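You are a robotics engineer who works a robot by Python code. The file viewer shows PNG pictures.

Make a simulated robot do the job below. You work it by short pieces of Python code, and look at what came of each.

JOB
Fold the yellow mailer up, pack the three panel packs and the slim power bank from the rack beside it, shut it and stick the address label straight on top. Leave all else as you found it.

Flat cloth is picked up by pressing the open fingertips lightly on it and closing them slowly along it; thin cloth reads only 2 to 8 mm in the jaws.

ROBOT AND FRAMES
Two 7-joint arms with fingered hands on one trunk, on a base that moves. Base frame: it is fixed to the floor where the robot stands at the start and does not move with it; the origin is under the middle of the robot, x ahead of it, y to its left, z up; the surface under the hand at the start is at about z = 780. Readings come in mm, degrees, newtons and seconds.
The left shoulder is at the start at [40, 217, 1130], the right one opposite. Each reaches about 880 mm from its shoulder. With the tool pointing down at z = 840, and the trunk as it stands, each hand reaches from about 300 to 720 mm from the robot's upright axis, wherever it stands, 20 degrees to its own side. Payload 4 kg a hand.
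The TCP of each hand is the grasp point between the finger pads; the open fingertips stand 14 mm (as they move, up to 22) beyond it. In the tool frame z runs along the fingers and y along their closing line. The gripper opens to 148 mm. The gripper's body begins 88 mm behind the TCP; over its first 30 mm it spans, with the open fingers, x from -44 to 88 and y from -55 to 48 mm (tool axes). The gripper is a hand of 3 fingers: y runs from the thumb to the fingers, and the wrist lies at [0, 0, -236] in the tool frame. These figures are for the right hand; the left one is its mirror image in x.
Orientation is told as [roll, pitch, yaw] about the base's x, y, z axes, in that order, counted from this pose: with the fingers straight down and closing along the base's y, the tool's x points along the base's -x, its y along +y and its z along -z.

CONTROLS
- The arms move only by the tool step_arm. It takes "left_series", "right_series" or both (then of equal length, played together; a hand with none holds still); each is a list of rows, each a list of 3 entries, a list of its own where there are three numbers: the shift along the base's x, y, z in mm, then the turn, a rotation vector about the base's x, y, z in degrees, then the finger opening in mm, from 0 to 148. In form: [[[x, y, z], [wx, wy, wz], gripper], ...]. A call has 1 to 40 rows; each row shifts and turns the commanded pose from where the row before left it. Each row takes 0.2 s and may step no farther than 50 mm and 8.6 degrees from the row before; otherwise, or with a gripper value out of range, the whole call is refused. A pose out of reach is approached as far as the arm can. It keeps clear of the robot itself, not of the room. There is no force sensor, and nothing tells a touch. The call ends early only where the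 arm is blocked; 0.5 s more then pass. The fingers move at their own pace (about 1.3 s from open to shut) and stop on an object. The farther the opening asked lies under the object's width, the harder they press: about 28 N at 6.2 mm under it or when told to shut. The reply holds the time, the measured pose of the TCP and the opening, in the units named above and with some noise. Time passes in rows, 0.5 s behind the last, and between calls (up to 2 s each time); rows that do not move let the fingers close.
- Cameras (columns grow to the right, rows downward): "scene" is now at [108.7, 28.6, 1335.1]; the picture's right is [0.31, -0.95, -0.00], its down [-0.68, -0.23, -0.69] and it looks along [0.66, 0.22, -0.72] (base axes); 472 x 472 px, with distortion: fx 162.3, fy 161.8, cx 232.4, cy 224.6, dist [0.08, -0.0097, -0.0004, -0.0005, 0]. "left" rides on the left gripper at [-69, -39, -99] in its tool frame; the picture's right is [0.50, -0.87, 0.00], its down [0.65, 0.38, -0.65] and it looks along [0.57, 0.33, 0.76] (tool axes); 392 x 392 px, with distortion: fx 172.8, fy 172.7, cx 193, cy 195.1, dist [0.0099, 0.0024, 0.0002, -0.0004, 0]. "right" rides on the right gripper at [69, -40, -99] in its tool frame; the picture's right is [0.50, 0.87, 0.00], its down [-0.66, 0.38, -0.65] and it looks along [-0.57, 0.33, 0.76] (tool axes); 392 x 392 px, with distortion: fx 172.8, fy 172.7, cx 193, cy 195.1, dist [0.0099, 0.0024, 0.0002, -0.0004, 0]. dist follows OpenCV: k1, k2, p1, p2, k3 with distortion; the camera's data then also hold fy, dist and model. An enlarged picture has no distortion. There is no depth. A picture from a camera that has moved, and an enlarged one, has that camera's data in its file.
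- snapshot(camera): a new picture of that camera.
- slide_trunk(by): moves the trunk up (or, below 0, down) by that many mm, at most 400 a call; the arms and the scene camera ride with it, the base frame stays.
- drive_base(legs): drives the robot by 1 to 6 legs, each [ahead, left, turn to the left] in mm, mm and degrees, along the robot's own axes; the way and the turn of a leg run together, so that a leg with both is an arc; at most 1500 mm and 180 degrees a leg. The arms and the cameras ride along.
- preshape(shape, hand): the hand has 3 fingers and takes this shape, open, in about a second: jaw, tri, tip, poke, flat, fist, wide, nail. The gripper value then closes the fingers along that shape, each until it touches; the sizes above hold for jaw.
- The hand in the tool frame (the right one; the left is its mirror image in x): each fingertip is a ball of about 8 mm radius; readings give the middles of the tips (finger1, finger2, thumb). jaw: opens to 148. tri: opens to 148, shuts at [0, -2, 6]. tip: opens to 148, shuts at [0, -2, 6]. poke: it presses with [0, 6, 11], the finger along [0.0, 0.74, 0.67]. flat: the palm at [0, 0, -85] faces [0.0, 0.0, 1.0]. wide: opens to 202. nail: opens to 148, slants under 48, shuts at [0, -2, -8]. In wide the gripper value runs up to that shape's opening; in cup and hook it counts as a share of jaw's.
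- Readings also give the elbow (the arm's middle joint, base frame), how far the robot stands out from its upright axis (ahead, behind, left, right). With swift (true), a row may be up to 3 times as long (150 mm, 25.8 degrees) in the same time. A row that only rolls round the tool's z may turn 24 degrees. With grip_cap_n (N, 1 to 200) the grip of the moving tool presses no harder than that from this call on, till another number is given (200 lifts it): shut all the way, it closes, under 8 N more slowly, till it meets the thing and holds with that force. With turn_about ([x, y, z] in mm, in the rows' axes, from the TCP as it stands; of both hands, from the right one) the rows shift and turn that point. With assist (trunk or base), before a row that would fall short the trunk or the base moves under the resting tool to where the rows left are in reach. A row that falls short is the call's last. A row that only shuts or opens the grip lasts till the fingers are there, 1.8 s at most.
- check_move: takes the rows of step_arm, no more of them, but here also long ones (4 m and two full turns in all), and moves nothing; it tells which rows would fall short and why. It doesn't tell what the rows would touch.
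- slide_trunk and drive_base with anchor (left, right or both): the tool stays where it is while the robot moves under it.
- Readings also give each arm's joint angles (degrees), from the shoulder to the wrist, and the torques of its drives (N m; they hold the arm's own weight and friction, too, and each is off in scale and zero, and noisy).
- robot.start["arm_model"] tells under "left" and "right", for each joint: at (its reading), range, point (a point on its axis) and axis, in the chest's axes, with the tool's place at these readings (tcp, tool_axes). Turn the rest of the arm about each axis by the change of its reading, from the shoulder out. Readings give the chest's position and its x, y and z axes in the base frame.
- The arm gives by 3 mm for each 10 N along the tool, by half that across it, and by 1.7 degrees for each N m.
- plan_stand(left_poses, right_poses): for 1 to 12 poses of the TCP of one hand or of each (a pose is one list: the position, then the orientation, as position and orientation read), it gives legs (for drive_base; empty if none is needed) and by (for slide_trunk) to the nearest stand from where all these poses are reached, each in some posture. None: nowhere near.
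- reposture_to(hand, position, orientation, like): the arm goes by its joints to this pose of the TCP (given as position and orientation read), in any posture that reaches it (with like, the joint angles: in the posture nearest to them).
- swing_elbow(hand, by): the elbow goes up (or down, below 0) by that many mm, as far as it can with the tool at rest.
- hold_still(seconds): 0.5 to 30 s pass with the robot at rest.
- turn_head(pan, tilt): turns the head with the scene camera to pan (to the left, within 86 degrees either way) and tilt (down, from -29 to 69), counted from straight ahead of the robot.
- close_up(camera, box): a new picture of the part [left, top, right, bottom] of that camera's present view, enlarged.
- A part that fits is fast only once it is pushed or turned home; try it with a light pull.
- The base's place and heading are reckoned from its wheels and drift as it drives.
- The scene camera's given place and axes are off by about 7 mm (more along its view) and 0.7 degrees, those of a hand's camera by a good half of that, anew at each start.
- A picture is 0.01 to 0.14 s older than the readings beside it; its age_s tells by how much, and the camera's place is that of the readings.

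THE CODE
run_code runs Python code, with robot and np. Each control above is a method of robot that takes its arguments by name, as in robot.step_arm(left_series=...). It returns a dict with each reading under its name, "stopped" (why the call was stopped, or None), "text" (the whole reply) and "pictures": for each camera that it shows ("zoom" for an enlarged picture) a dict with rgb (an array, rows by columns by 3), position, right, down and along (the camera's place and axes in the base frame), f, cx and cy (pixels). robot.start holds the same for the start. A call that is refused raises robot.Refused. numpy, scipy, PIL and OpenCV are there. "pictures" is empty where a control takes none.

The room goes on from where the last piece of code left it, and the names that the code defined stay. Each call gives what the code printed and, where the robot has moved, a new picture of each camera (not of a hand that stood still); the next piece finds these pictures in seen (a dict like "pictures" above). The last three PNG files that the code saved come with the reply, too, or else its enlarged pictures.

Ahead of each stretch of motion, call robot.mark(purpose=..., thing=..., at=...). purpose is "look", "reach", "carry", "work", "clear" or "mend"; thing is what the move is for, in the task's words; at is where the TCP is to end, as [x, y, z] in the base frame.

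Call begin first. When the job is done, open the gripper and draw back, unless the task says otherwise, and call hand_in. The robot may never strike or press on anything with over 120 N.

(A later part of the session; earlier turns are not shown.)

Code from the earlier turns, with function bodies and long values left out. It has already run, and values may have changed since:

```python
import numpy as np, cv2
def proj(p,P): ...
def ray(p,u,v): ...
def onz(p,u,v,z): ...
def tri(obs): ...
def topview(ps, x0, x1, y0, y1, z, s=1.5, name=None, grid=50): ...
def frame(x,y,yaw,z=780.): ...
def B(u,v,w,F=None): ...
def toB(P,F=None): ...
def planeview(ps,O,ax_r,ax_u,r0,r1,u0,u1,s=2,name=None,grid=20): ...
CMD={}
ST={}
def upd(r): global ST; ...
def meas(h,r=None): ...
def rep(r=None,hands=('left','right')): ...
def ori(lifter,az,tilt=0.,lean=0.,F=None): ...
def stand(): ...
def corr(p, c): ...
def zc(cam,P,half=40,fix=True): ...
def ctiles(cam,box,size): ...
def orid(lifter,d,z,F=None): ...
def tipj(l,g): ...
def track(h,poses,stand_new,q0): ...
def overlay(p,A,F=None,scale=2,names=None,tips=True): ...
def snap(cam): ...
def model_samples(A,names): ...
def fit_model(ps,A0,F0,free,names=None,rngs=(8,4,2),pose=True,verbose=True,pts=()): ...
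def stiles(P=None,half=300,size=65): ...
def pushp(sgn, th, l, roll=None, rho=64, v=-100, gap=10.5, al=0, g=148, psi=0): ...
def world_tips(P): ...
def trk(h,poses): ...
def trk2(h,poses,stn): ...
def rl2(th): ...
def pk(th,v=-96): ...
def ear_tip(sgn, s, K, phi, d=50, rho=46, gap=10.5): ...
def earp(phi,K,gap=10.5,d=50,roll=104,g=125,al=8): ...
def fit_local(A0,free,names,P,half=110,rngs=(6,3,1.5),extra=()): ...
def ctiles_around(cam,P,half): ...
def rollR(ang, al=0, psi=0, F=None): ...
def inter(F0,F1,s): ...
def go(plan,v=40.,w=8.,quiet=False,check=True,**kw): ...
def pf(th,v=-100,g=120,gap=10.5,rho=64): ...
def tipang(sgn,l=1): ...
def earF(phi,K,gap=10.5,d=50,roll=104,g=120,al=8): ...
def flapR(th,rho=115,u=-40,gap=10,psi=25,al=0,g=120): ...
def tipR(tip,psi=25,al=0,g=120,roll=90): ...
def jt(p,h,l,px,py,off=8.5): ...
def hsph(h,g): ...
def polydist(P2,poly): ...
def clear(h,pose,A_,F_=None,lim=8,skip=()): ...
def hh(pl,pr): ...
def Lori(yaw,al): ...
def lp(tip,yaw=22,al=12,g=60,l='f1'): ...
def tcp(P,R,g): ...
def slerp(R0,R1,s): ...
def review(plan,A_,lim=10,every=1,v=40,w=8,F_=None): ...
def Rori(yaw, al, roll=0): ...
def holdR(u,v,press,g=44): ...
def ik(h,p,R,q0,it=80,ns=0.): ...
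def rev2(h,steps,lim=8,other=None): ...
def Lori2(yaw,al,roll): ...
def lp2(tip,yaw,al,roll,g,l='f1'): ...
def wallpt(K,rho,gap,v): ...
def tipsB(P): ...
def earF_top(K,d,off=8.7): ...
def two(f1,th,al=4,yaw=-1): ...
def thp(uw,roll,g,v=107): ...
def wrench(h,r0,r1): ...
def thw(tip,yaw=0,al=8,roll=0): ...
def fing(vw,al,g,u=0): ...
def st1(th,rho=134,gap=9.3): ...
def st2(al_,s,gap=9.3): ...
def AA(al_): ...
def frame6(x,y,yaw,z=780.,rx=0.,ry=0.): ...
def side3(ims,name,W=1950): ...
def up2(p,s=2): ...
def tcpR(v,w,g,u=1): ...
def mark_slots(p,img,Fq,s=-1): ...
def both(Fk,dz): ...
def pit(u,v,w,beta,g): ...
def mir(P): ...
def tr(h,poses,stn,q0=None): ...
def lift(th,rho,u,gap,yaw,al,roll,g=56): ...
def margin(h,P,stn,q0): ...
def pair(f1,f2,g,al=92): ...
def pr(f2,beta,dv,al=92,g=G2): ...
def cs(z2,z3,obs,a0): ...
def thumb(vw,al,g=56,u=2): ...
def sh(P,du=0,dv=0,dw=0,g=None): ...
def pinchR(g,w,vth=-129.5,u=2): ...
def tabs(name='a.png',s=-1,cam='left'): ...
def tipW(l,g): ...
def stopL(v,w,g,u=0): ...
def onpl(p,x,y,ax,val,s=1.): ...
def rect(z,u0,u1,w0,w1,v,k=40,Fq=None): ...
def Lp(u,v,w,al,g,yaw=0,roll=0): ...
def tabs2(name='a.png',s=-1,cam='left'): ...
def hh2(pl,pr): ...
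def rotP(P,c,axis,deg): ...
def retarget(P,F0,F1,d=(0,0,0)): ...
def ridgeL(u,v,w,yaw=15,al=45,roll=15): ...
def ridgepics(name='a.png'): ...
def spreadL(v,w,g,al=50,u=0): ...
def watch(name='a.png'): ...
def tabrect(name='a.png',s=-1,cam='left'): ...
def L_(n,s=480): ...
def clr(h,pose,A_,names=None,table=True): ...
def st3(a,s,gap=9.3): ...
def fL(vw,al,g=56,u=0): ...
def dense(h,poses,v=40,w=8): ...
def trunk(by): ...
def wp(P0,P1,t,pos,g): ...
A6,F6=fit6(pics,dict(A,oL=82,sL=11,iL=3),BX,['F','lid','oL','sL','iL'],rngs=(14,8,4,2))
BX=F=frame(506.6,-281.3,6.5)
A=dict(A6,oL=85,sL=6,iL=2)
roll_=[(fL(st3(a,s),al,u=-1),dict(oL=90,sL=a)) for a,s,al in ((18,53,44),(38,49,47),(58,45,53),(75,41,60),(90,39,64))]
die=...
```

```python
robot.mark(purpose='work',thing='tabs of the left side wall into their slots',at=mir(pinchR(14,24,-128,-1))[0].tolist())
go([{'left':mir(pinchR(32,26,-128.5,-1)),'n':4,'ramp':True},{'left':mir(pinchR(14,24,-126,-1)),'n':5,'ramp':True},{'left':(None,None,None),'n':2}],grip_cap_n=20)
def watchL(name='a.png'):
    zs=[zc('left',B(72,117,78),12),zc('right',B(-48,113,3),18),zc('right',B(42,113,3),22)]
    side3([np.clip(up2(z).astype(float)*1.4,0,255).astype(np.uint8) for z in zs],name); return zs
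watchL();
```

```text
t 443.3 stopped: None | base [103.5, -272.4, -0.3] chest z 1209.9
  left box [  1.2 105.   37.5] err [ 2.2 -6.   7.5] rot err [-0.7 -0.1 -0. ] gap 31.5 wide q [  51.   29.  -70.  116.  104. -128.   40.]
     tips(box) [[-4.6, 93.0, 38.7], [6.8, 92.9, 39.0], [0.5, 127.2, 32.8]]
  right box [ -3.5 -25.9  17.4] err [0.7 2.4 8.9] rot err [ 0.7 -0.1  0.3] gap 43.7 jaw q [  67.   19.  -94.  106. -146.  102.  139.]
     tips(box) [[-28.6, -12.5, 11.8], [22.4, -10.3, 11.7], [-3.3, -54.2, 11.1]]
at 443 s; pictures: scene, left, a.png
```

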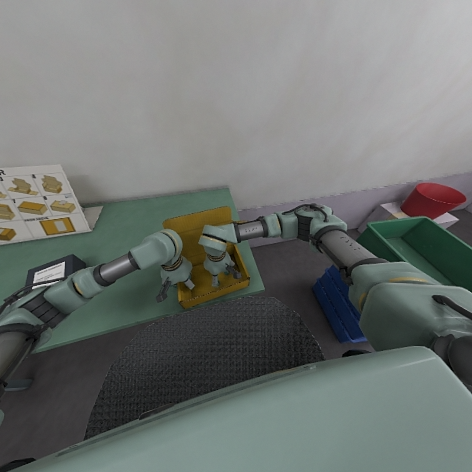

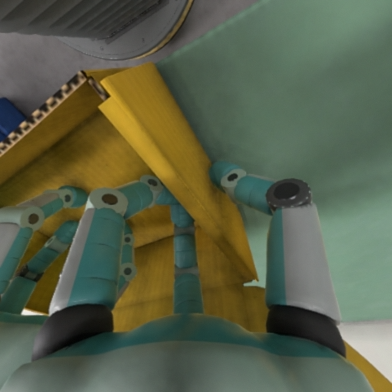

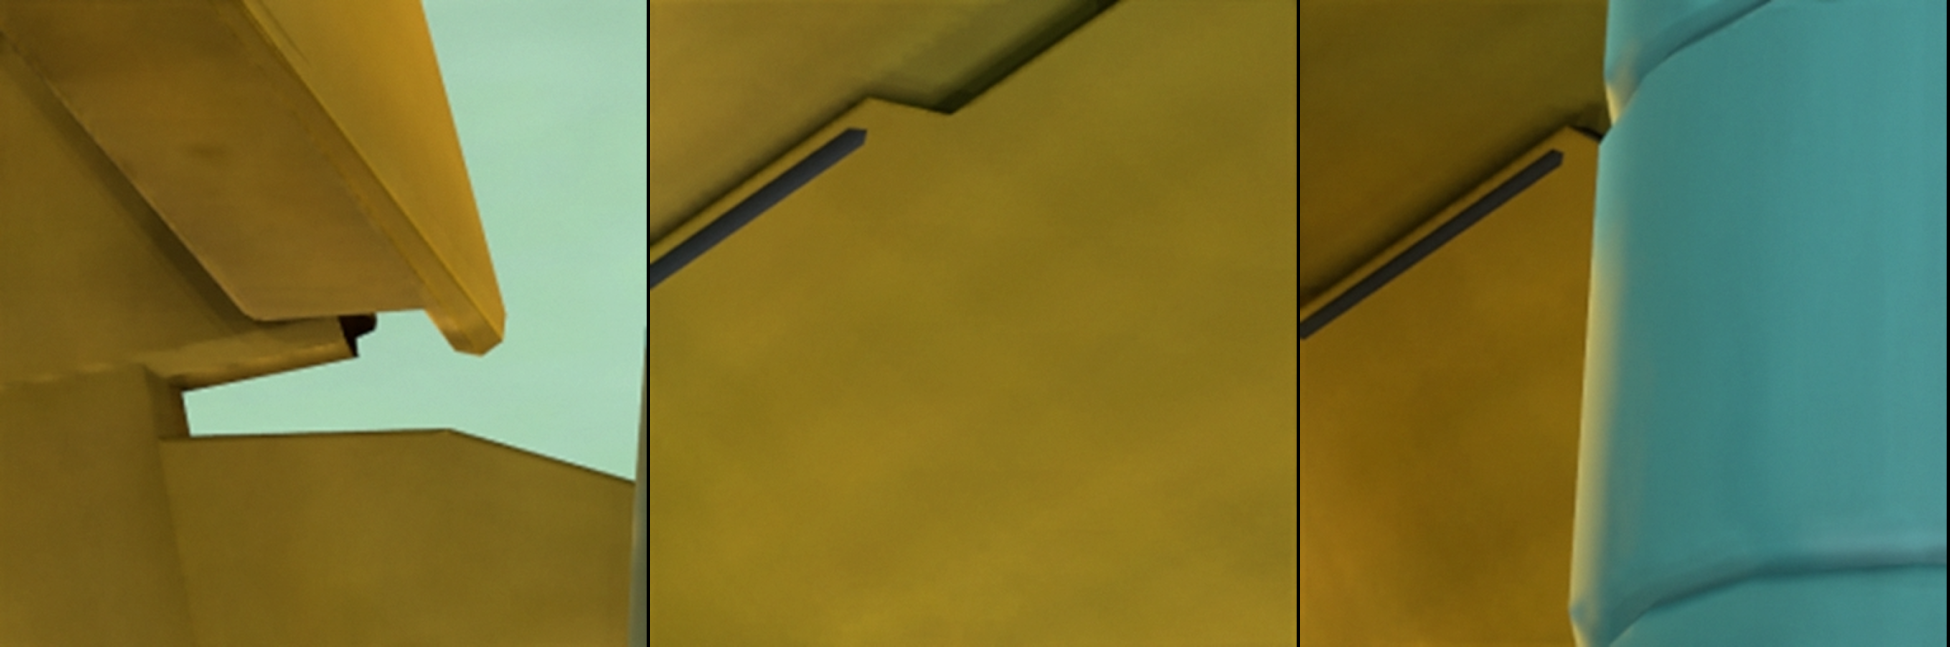

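```python
P=CMD['left']
go([{'left':sh(P,0,-0.5,12),'n':4},{'left':(None,None,None),'n':1}],grip_cap_n=24)
watchL();
```

```text
t 444.9 stopped: None | base [103.5, -272.3, -0.3] chest z 1208.6
  left box [ -0.3 111.1  38.6] err [ 0.7  0.6 -3.4] rot err [-0.1  0.3  0. ] gap 23.0 wide q [  51.   30.  -71.  117.  105. -128.   41.]
     tips(box) [[-5.3, 107.1, 38.5], [4.9, 107.1, 38.9], [-0.5, 126.7, 34.7]]
  right box [ -2.8 -24.1  19.1] err [ 1.4  4.1 10.6] rot err [ 0.4 -0.2  0.3] gap 41.4 jaw q [  68.   18.  -94.  106. -146.  102.  140.]
     tips(box) [[-28.6, -9.6, 12.8], [23.6, -7.0, 13.2], [-2.6, -52.5, 12.9]]
at 445 s; pictures: scene, left, a.png
```

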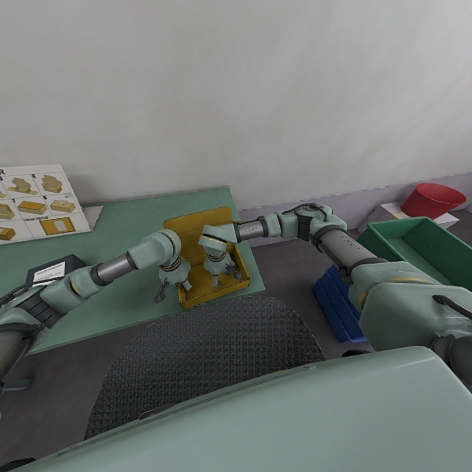

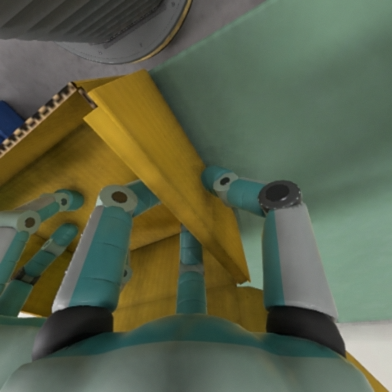

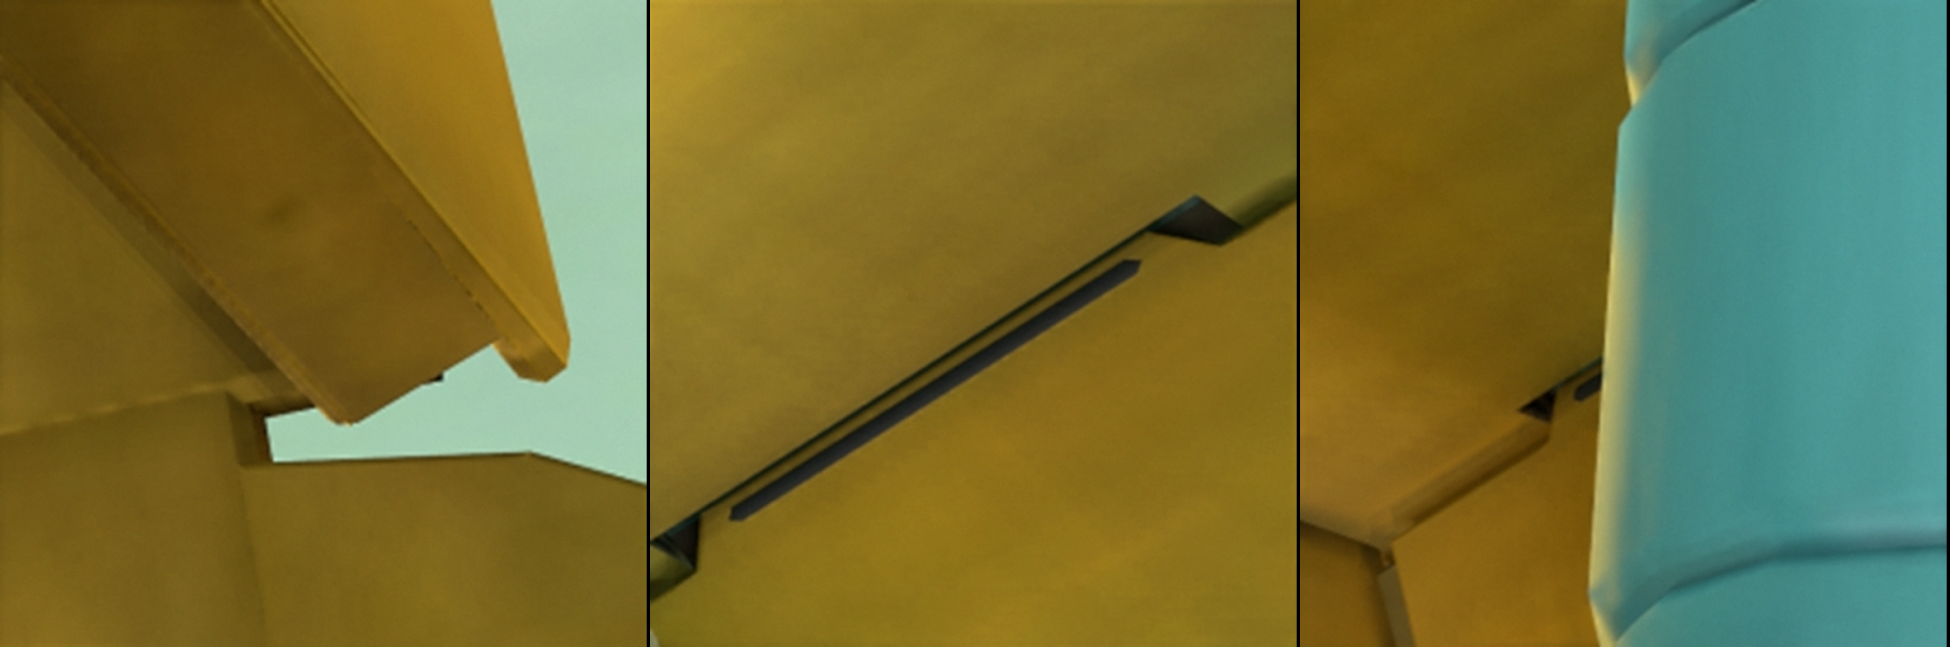

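```python
P=CMD['left']
go([{'left':sh(P,0,0,-8),'n':4},{'left':(None,None,None),'n':1}],grip_cap_n=8)
watchL();
```

```text
t 446.6 stopped: None | base [103.4, -272.4, -0.3] chest z 1209.8
  left box [ -0.3 109.9  35.6] err [ 0.7 -0.6  1.6] rot err [ 0.2  0.1 -0. ] gap 21.6 wide q [  51.   29.  -71.  117.  105. -128.   41.]
     tips(box) [[-6.6, 105.0, 34.8], [7.2, 104.6, 34.3], [-0.3, 126.1, 31.8]]
  right box [ -2.8 -24.   18.6] err [ 1.3  4.2 10.1] rot err [ 0.3 -0.2  0.4] gap 43.9 jaw q [  67.   18.  -94.  106. -146.  102.  139.]
     tips(box) [[-28.7, -9.5, 12.3], [22.5, -8.6, 11.8], [-2.6, -53.5, 13.0]]
at 447 s; pictures: scene, right, a.png
```

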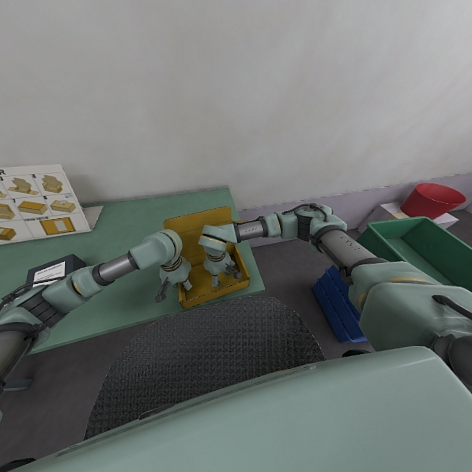

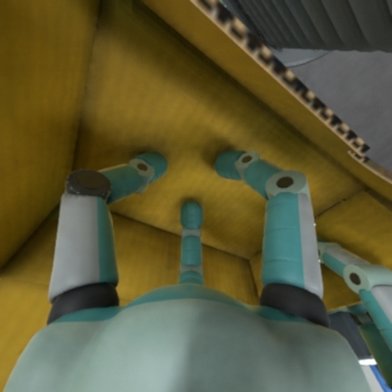

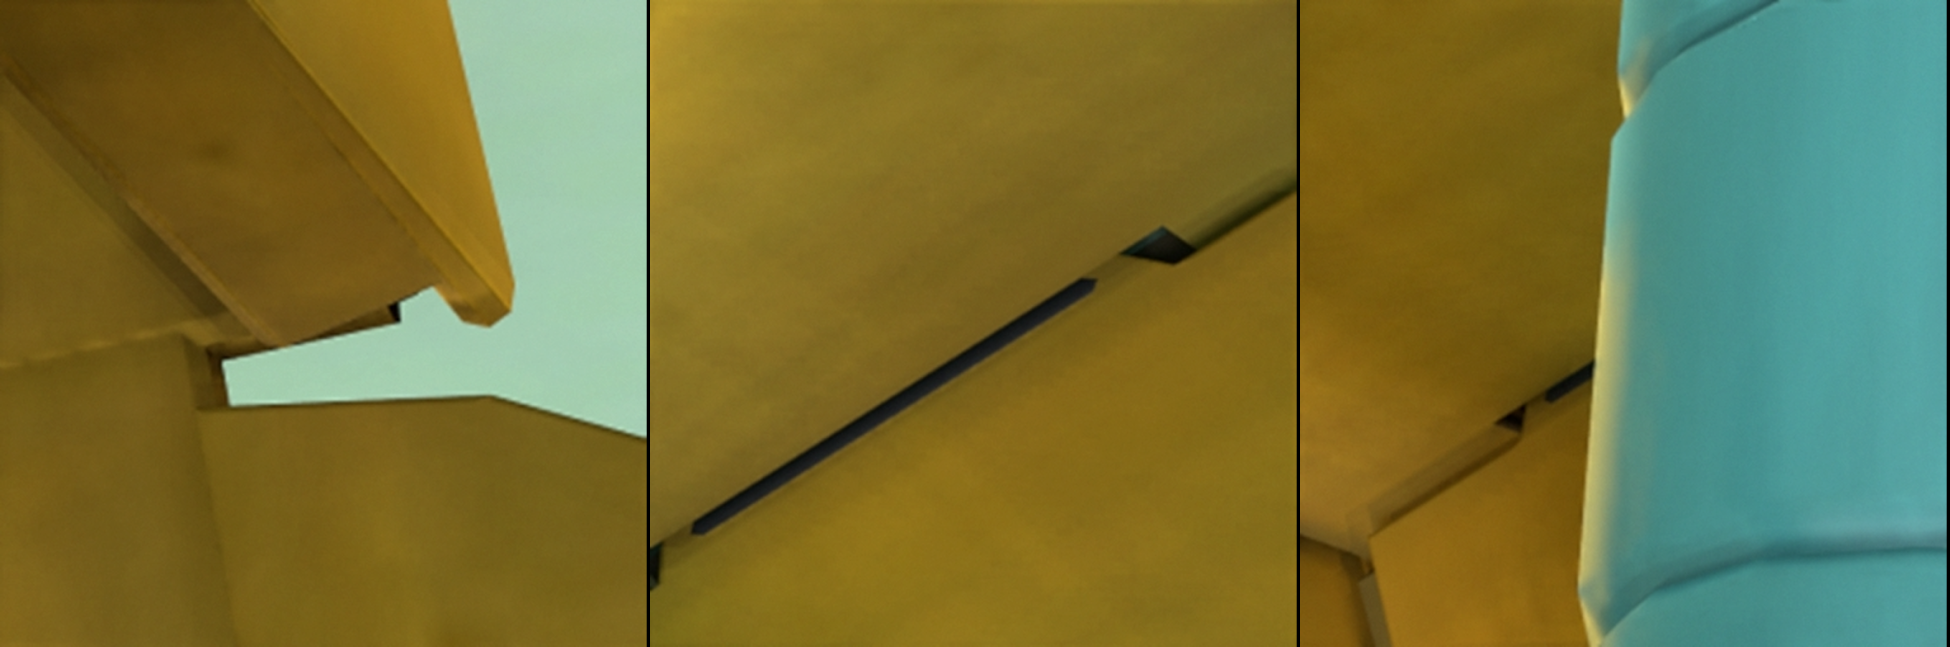

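```python
P=CMD['left']
go([{'left':sh(P,0,0,-4),'n':2},{'left':sh(P,0,-8,-3,50),'n':3,'ramp':True}])
watchL();
```

```text
t 449.1 stopped: None | base [103.4, -272.4, -0.3] chest z 1208.8
  left box [  0.6 102.4  31.6] err [ 1.6 -0.1  0.6] rot err [ 0.1  0.3 -0. ] gap 49.8 wide q [  51.   28.  -71.  116.  104. -128.   41.]
     tips(box) [[-27.8, 86.2, 25.6], [29.5, 86.7, 25.2], [0.7, 135.9, 25.7]]
  right box [ -2.8 -24.1  18.8] err [ 1.4  4.1 10.3] rot err [ 0.6 -0.1  0.3] gap 43.2 jaw q [  67.   19.  -94.  106. -146.  102.  139.]
     tips(box) [[-28.6, -9.6, 12.6], [22.6, -8.7, 12.0], [-2.6, -53.6, 13.1]]
at 449 s; pictures: scene, left, a.png
```

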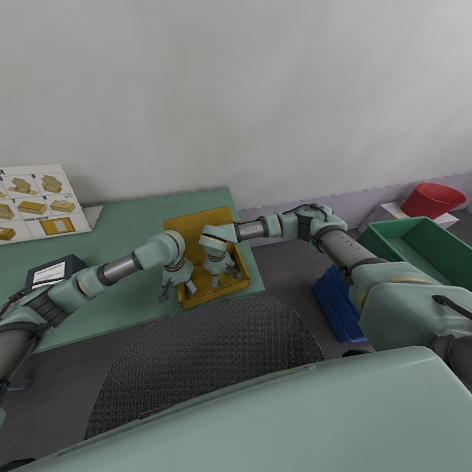

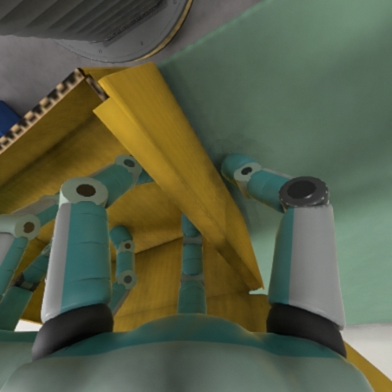

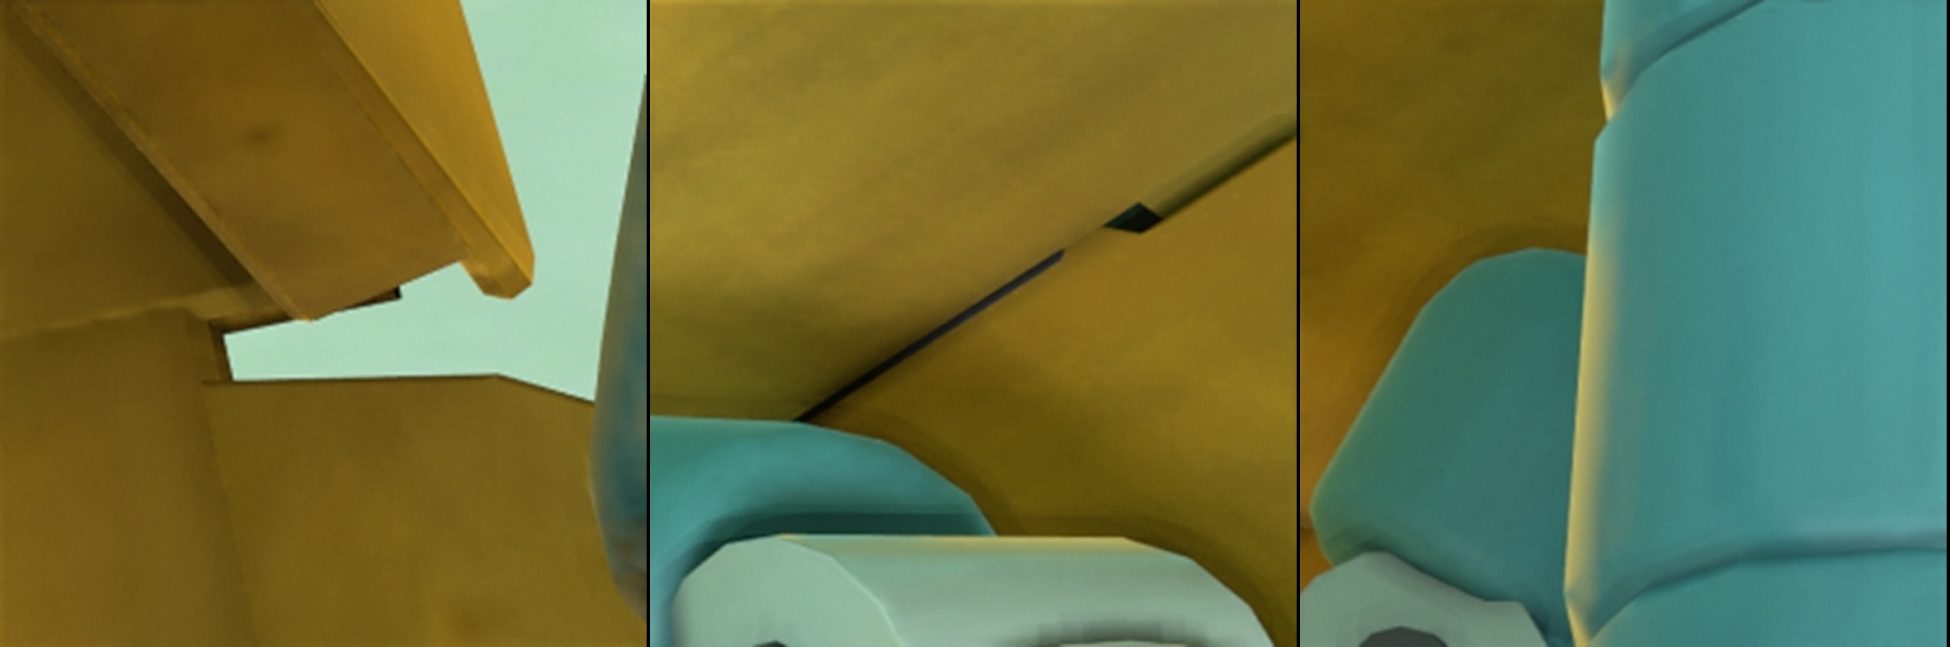

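```python
import inspect
rep()
```

```text
t 449.1 stopped: None | base [103.4, -272.4, -0.3] chest z 1208.8
  left box [  0.6 102.4  31.6] err [ 1.6 -0.1  0.6] rot err [ 0.1  0.3 -0. ] gap 49.8 wide q [  51.   28.  -71.  116.  104. -128.   41.]
     tips(box) [[-27.8, 86.2, 25.6], [29.5, 86.7, 25.2], [0.7, 135.9, 25.7]]
  right box [ -2.8 -24.1  18.8] err [ 1.4  4.1 10.3] rot err [ 0.6 -0.1  0.3] gap 43.2 jaw q [  67.   19.  -94.  106. -146.  102.  139.]
     tips(box) [[-28.6, -9.6, 12.6], [22.6, -8.7, 12.0], [-2.6, -53.6, 13.1]]
at 449 s; pictures: none, as the robot has not moved
```

```python
s=zc('scene',B(0,0,40),260); l=snap('left'); r_=snap('right')
side3([s['rgb'],up2(l),up2(r_)],'a.png')
zs=watchL('b.png')
print(A)
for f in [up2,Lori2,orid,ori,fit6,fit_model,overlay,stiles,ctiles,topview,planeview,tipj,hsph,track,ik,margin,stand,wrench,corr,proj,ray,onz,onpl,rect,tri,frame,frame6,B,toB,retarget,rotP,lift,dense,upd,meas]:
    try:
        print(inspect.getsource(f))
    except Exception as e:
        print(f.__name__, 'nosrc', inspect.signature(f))
```

```text
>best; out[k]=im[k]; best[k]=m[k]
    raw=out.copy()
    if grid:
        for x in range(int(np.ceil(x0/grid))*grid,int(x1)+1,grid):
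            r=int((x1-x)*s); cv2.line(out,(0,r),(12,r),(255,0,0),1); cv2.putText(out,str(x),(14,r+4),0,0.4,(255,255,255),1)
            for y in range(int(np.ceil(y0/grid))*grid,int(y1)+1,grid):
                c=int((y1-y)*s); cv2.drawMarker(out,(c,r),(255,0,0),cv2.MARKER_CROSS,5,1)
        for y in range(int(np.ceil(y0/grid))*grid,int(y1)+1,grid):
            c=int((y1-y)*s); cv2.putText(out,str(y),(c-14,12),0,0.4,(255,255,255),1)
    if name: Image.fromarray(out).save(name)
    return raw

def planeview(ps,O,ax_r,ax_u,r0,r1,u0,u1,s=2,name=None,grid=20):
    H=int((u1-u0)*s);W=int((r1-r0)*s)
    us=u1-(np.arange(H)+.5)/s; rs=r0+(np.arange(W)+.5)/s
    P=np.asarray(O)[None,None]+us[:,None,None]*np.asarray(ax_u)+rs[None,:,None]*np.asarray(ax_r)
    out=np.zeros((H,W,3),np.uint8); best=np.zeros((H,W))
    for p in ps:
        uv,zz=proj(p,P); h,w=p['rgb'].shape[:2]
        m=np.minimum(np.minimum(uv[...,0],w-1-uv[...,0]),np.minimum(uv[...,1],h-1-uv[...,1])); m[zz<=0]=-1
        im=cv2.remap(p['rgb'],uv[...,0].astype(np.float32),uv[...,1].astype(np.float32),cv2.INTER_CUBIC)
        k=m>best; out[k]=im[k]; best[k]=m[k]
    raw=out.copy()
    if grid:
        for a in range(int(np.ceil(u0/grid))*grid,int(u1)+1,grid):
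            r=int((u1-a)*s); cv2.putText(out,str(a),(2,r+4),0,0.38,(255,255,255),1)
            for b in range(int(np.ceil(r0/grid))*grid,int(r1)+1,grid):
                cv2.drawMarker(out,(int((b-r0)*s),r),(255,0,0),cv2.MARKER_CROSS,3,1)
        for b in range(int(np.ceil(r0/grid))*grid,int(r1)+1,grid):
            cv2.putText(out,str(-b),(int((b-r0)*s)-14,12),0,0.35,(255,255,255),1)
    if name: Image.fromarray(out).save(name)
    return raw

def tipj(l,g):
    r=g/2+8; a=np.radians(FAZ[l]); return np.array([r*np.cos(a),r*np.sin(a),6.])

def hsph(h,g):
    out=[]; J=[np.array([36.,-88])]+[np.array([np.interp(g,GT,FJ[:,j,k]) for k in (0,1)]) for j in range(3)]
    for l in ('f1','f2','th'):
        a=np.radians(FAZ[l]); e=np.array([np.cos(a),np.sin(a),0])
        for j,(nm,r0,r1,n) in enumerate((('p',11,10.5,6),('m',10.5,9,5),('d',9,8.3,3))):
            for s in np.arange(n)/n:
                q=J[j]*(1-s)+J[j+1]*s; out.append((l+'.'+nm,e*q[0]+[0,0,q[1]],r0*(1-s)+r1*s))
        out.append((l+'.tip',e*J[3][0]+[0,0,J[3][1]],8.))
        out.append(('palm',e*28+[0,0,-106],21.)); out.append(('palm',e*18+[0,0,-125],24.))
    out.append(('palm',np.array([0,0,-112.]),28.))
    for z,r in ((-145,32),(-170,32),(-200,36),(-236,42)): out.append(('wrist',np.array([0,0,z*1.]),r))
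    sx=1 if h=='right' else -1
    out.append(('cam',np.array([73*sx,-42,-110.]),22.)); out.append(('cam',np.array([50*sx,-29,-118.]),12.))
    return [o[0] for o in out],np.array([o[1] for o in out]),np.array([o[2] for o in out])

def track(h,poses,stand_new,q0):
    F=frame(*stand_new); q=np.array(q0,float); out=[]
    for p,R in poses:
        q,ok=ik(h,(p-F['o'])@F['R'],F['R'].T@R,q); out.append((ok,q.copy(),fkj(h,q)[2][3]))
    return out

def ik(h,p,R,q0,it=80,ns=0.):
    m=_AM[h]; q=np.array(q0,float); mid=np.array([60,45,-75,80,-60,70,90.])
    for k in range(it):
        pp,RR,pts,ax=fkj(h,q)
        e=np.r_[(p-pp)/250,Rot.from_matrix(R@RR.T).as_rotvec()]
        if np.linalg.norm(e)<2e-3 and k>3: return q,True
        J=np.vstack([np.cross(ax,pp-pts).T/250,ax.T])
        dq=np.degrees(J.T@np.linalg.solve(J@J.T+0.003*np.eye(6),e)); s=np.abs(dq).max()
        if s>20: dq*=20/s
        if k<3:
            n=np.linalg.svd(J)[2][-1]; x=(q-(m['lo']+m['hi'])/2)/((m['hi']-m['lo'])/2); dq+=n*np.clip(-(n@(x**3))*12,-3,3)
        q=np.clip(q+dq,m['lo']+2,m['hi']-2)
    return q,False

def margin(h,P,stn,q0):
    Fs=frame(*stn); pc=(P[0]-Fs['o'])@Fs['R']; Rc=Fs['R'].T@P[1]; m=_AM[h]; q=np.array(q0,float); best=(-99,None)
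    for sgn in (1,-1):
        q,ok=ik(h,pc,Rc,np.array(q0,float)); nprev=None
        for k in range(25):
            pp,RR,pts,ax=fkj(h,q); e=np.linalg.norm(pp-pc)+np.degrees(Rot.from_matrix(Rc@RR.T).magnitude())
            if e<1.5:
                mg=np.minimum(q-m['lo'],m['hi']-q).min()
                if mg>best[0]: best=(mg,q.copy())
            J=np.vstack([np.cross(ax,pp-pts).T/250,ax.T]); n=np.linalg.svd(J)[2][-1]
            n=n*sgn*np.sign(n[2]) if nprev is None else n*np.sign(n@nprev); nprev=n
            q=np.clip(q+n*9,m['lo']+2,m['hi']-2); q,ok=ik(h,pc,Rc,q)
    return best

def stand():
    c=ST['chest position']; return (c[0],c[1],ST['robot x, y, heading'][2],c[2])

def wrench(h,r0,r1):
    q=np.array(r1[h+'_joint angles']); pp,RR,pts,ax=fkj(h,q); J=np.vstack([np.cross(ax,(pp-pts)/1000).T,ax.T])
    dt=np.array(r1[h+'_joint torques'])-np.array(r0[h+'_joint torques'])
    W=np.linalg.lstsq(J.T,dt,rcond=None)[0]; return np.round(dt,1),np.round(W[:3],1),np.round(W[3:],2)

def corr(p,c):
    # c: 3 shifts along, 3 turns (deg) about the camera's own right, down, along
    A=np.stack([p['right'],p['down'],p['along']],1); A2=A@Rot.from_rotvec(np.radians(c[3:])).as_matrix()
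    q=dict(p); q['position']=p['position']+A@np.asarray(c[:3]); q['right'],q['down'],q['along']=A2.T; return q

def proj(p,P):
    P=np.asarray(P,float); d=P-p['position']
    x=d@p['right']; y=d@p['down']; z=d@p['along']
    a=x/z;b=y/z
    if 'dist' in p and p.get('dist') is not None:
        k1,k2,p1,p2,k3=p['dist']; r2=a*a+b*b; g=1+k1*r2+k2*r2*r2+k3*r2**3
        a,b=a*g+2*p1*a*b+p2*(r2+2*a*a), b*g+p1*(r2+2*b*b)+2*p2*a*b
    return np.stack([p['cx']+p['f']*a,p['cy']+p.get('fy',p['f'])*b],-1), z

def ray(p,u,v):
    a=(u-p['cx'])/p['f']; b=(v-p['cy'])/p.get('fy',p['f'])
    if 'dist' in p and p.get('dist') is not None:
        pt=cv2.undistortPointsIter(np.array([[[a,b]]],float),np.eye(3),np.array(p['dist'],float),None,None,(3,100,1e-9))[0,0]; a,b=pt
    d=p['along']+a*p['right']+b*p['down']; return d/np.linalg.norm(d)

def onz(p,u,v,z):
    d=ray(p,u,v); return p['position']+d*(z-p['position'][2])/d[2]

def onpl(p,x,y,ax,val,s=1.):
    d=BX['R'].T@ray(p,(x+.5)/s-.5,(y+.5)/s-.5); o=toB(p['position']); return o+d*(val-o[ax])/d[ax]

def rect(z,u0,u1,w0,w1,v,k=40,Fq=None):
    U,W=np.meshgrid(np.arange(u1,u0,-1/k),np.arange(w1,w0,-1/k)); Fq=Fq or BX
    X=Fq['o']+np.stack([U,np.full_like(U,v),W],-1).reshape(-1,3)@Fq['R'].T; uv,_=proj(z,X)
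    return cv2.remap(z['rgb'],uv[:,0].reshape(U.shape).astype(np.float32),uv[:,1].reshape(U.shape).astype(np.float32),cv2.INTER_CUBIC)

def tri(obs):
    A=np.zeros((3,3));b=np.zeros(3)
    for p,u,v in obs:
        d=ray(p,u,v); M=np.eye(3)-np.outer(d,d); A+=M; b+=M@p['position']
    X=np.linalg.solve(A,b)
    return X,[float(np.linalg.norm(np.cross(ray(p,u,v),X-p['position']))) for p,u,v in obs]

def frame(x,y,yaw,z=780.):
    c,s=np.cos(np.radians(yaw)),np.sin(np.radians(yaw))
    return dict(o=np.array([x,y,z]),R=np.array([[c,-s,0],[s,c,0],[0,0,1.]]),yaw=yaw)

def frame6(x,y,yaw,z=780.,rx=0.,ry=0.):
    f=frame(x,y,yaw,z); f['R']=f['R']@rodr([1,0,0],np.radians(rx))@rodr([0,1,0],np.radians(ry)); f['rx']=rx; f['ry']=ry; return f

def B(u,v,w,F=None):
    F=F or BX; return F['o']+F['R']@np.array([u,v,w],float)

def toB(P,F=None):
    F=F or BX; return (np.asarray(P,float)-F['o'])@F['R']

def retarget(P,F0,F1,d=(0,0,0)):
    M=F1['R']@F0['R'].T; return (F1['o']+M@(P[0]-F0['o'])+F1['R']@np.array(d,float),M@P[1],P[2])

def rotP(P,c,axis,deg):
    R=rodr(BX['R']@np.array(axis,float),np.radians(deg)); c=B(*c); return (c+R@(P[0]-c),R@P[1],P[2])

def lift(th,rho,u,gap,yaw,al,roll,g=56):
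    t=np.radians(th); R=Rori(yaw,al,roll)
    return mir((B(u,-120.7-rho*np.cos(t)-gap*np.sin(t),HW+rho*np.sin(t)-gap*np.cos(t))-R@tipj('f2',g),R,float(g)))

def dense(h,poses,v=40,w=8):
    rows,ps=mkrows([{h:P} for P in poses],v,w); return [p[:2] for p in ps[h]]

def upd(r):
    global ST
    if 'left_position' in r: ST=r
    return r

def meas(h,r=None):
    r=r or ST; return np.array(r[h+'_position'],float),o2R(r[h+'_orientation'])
at 449 s; pictures: a.png, b.png
```

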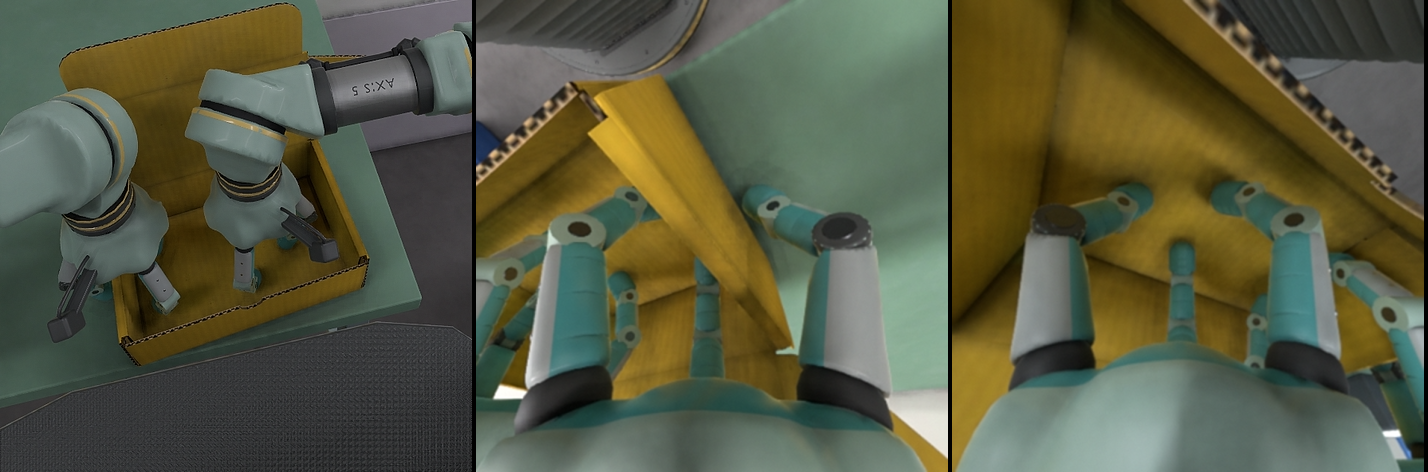

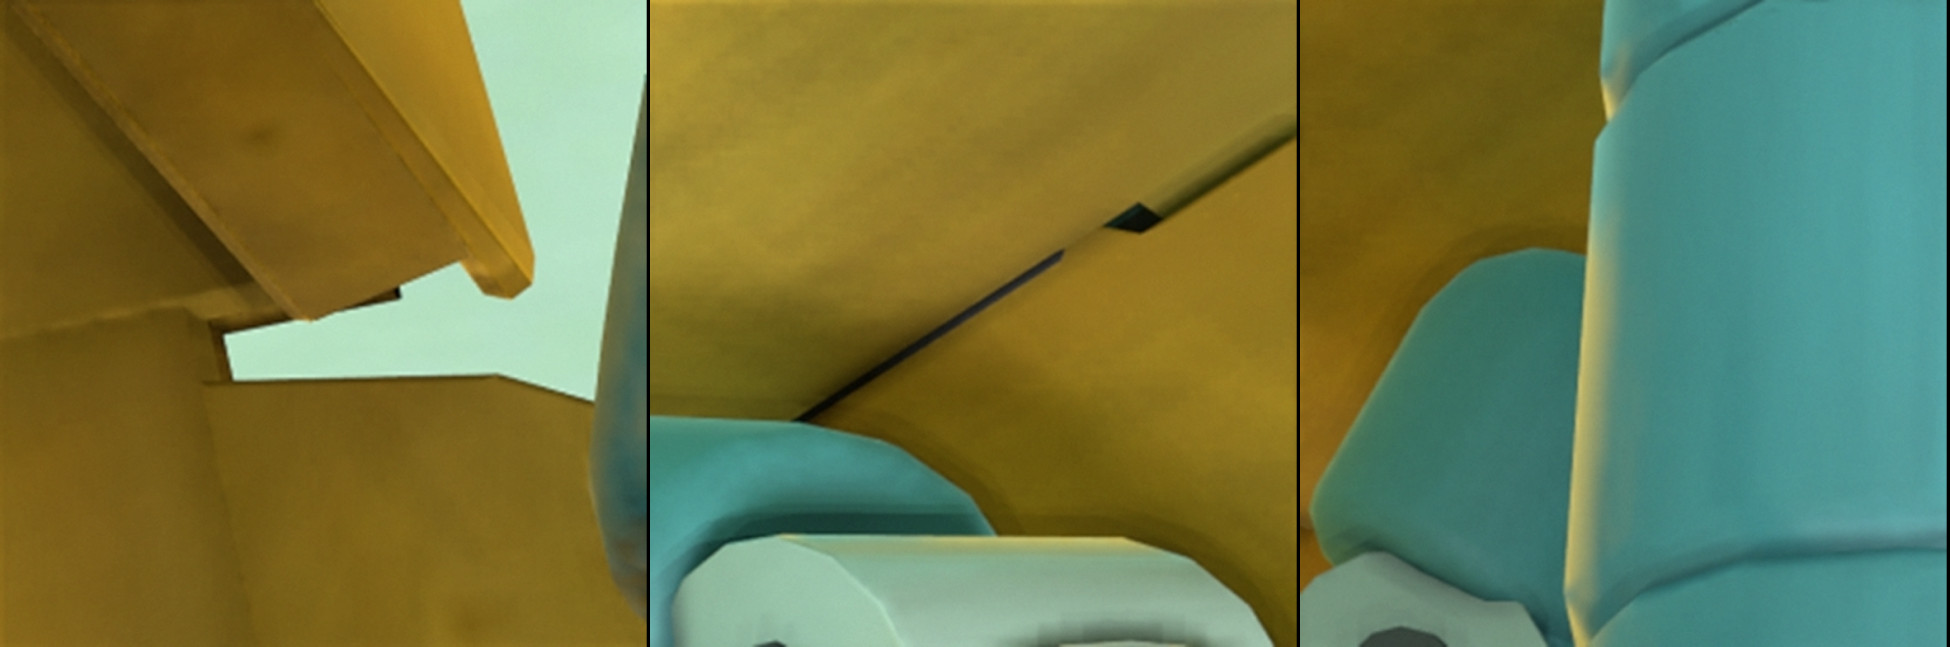

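```python
A.update(oL=90,sL=83,iL=97,oR=90,sR=88,iR=92,eFL=90,eKL=90)
ts=stiles(B(20,0,80),300); tl=ctiles('left',[0,0,392,392],98); tr_=ctiles('right',[0,0,392,392],98)
A2,F2=fit_model([ts,tl,tr_],A,BX,['F','lid','tuck','dL','dR'],names=['F','K','lid','tuck','dL','dR','oL','oR','base'])
s=zc('scene',B(0,0,60),260)
side3([overlay(s,A2,F2,2),overlay(snap('left'),A2,F2,2)],'a.png')
P1=mir(fing((-86,92),90,50)); P2=mir(fing((-106,98),90,50)); P3=mir(fing((-115,93),90,50)); P4=mir(fing((-115,77),90,50))
rev2('left',[(P,{}) for P in (P1,P2,P3,P4)])
print([tipsB(P) for P in (CMD['left'],P1,P2,P3,P4)])
```

```text
fit {'F': 85.5, 'lid': -0.1, 'tuck': 2.0, 'dL': -1.4, 'dR': 0.6} [ 505.5 -280.2  780. ] 7.0 n {'F': 19, 'K': 2, 'lid': 1, 'tuck': 28, 'dL': 1, 'dR': 4, 'oL': 22, 'oR': 7, 'base': 5} med 0.44
   [0, 103, 98]  [65, 30, -77, 120, 114, -124, 46] hh 56 {} 
   [0, 122, 104]  [68, 34, -81, 122, 113, -118, 42] hh 76 {} 
   [0, 131, 99]  [70, 36, -85, 122, 111, -114, 40] hh 85 {} f2.tip/sL:6 f1.tip/sL:6 f2.tip/iL:6 f1.tip/iL:6 f1.tip/oL:8 f2.tip/oL:8
   [0, 131, 83]  [70, 36, -88, 121, 107, -110, 38] hh 86 {} f1.tip/sL:-9 f2.tip/sL:-9 f2.tip/iL:-9 f1.tip/iL:-9 f1.d/sL:-5 f2.d/sL:-5 f1.d/iL:-5
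[[[28, 86, 25], [-30, 86, 25], [-1, 135, 25]], [[29, 86, 92], [-29, 86, 92], [0, 136, 92]], [[29, 106, 98], [-29, 106, 98], [0, 156, 98]], [[29, 115, 93], [-29, 115, 93], [0, 164, 93]], [[29, 115, 77], [-29, 115, 77], [0, 164, 77]]]
at 449 s; pictures: a.png
```

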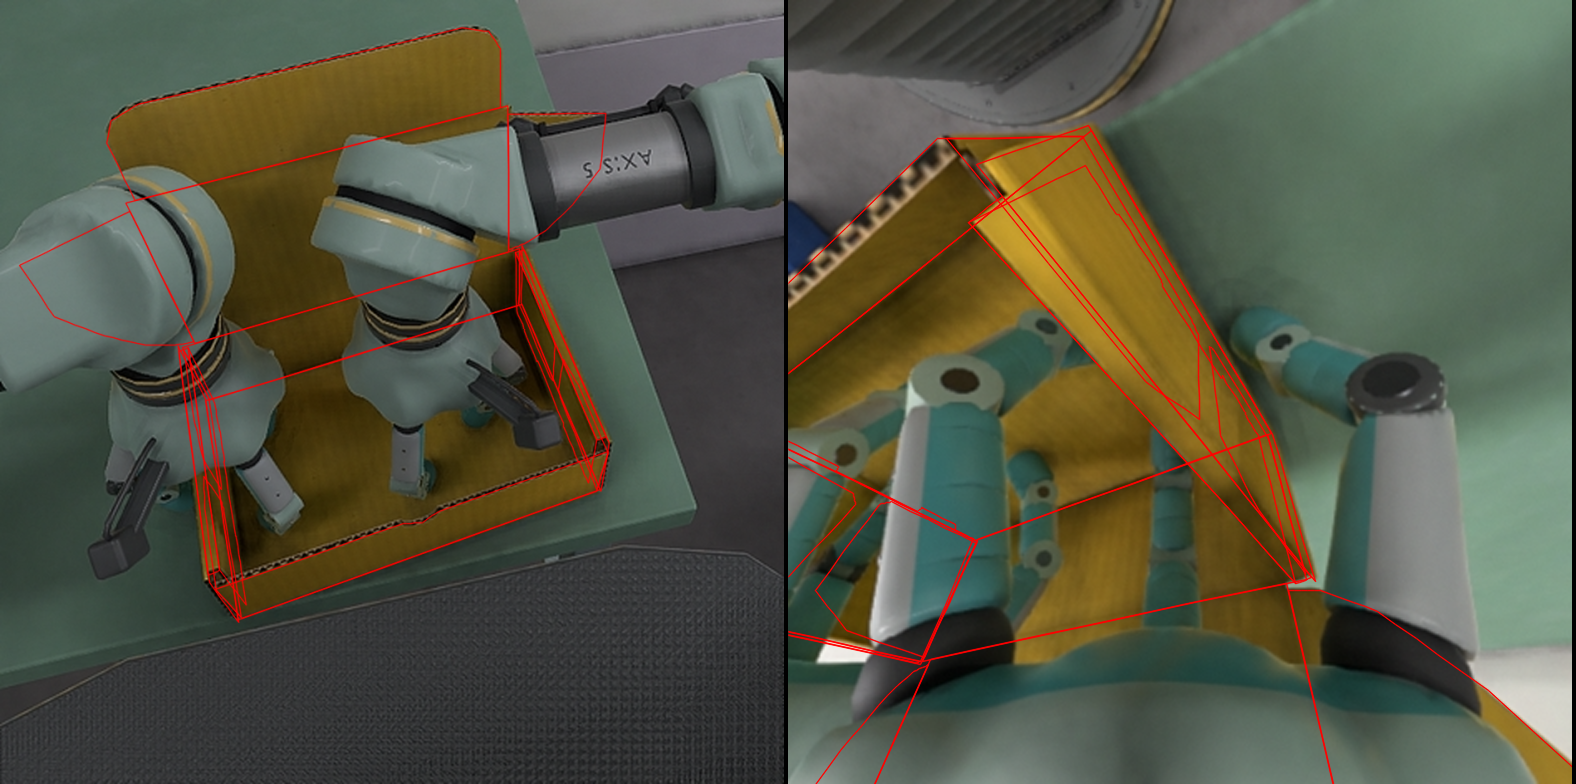

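```python
BX=F=frame(506.0,-280.8,6.8)
P1=mir(fing((-86,92),90,50)); P2=mir(fing((-104,98),90,50)); P3=mir(fing((-114.5,93),90,50)); P4=mir(fing((-114.5,77),90,50))
robot.mark(purpose='reach',thing='left side wall of the mailer',at=P3[0].tolist())
go([{'left':P1,'v':35},{'left':P2},{'left':P3}],grip_cap_n=28)
R0=ST
zs=watchL('b.png')
side3([overlay(snap('left'),A,BX,2,names=['sL','iL','oL']),up2(zc('left',B(0,116,78),70)),up2(snap('right'))],'a.png')
```

```text
t 450.5 stopped: None | base [103.5, -272.4, -0.3] chest z 1208.0
  left box [  0.5 131.5  98.5] err [ 0.5  0.5 -0.5] rot err [-0.1  0.2  0.2] gap 49.8 wide q [  61.   34.  -72.  124.  117. -130.   47.]
     tips(box) [[-27.9, 115.2, 92.5], [29.4, 115.9, 92.2], [0.4, 165.0, 92.4]]
  right box [ -2.2 -26.6  18.8] err [ 1.6  2.2 10.3] rot err [ 0.5 -0.2  0.3] gap 44.8 jaw q [  68.   19.  -94.  106. -146.  102.  140.]
     tips(box) [[-27.9, -11.9, 12.5], [24.4, -11.5, 14.1], [-1.8, -55.7, 12.8]]
at 451 s; pictures: scene, left, b.png, a.png
```

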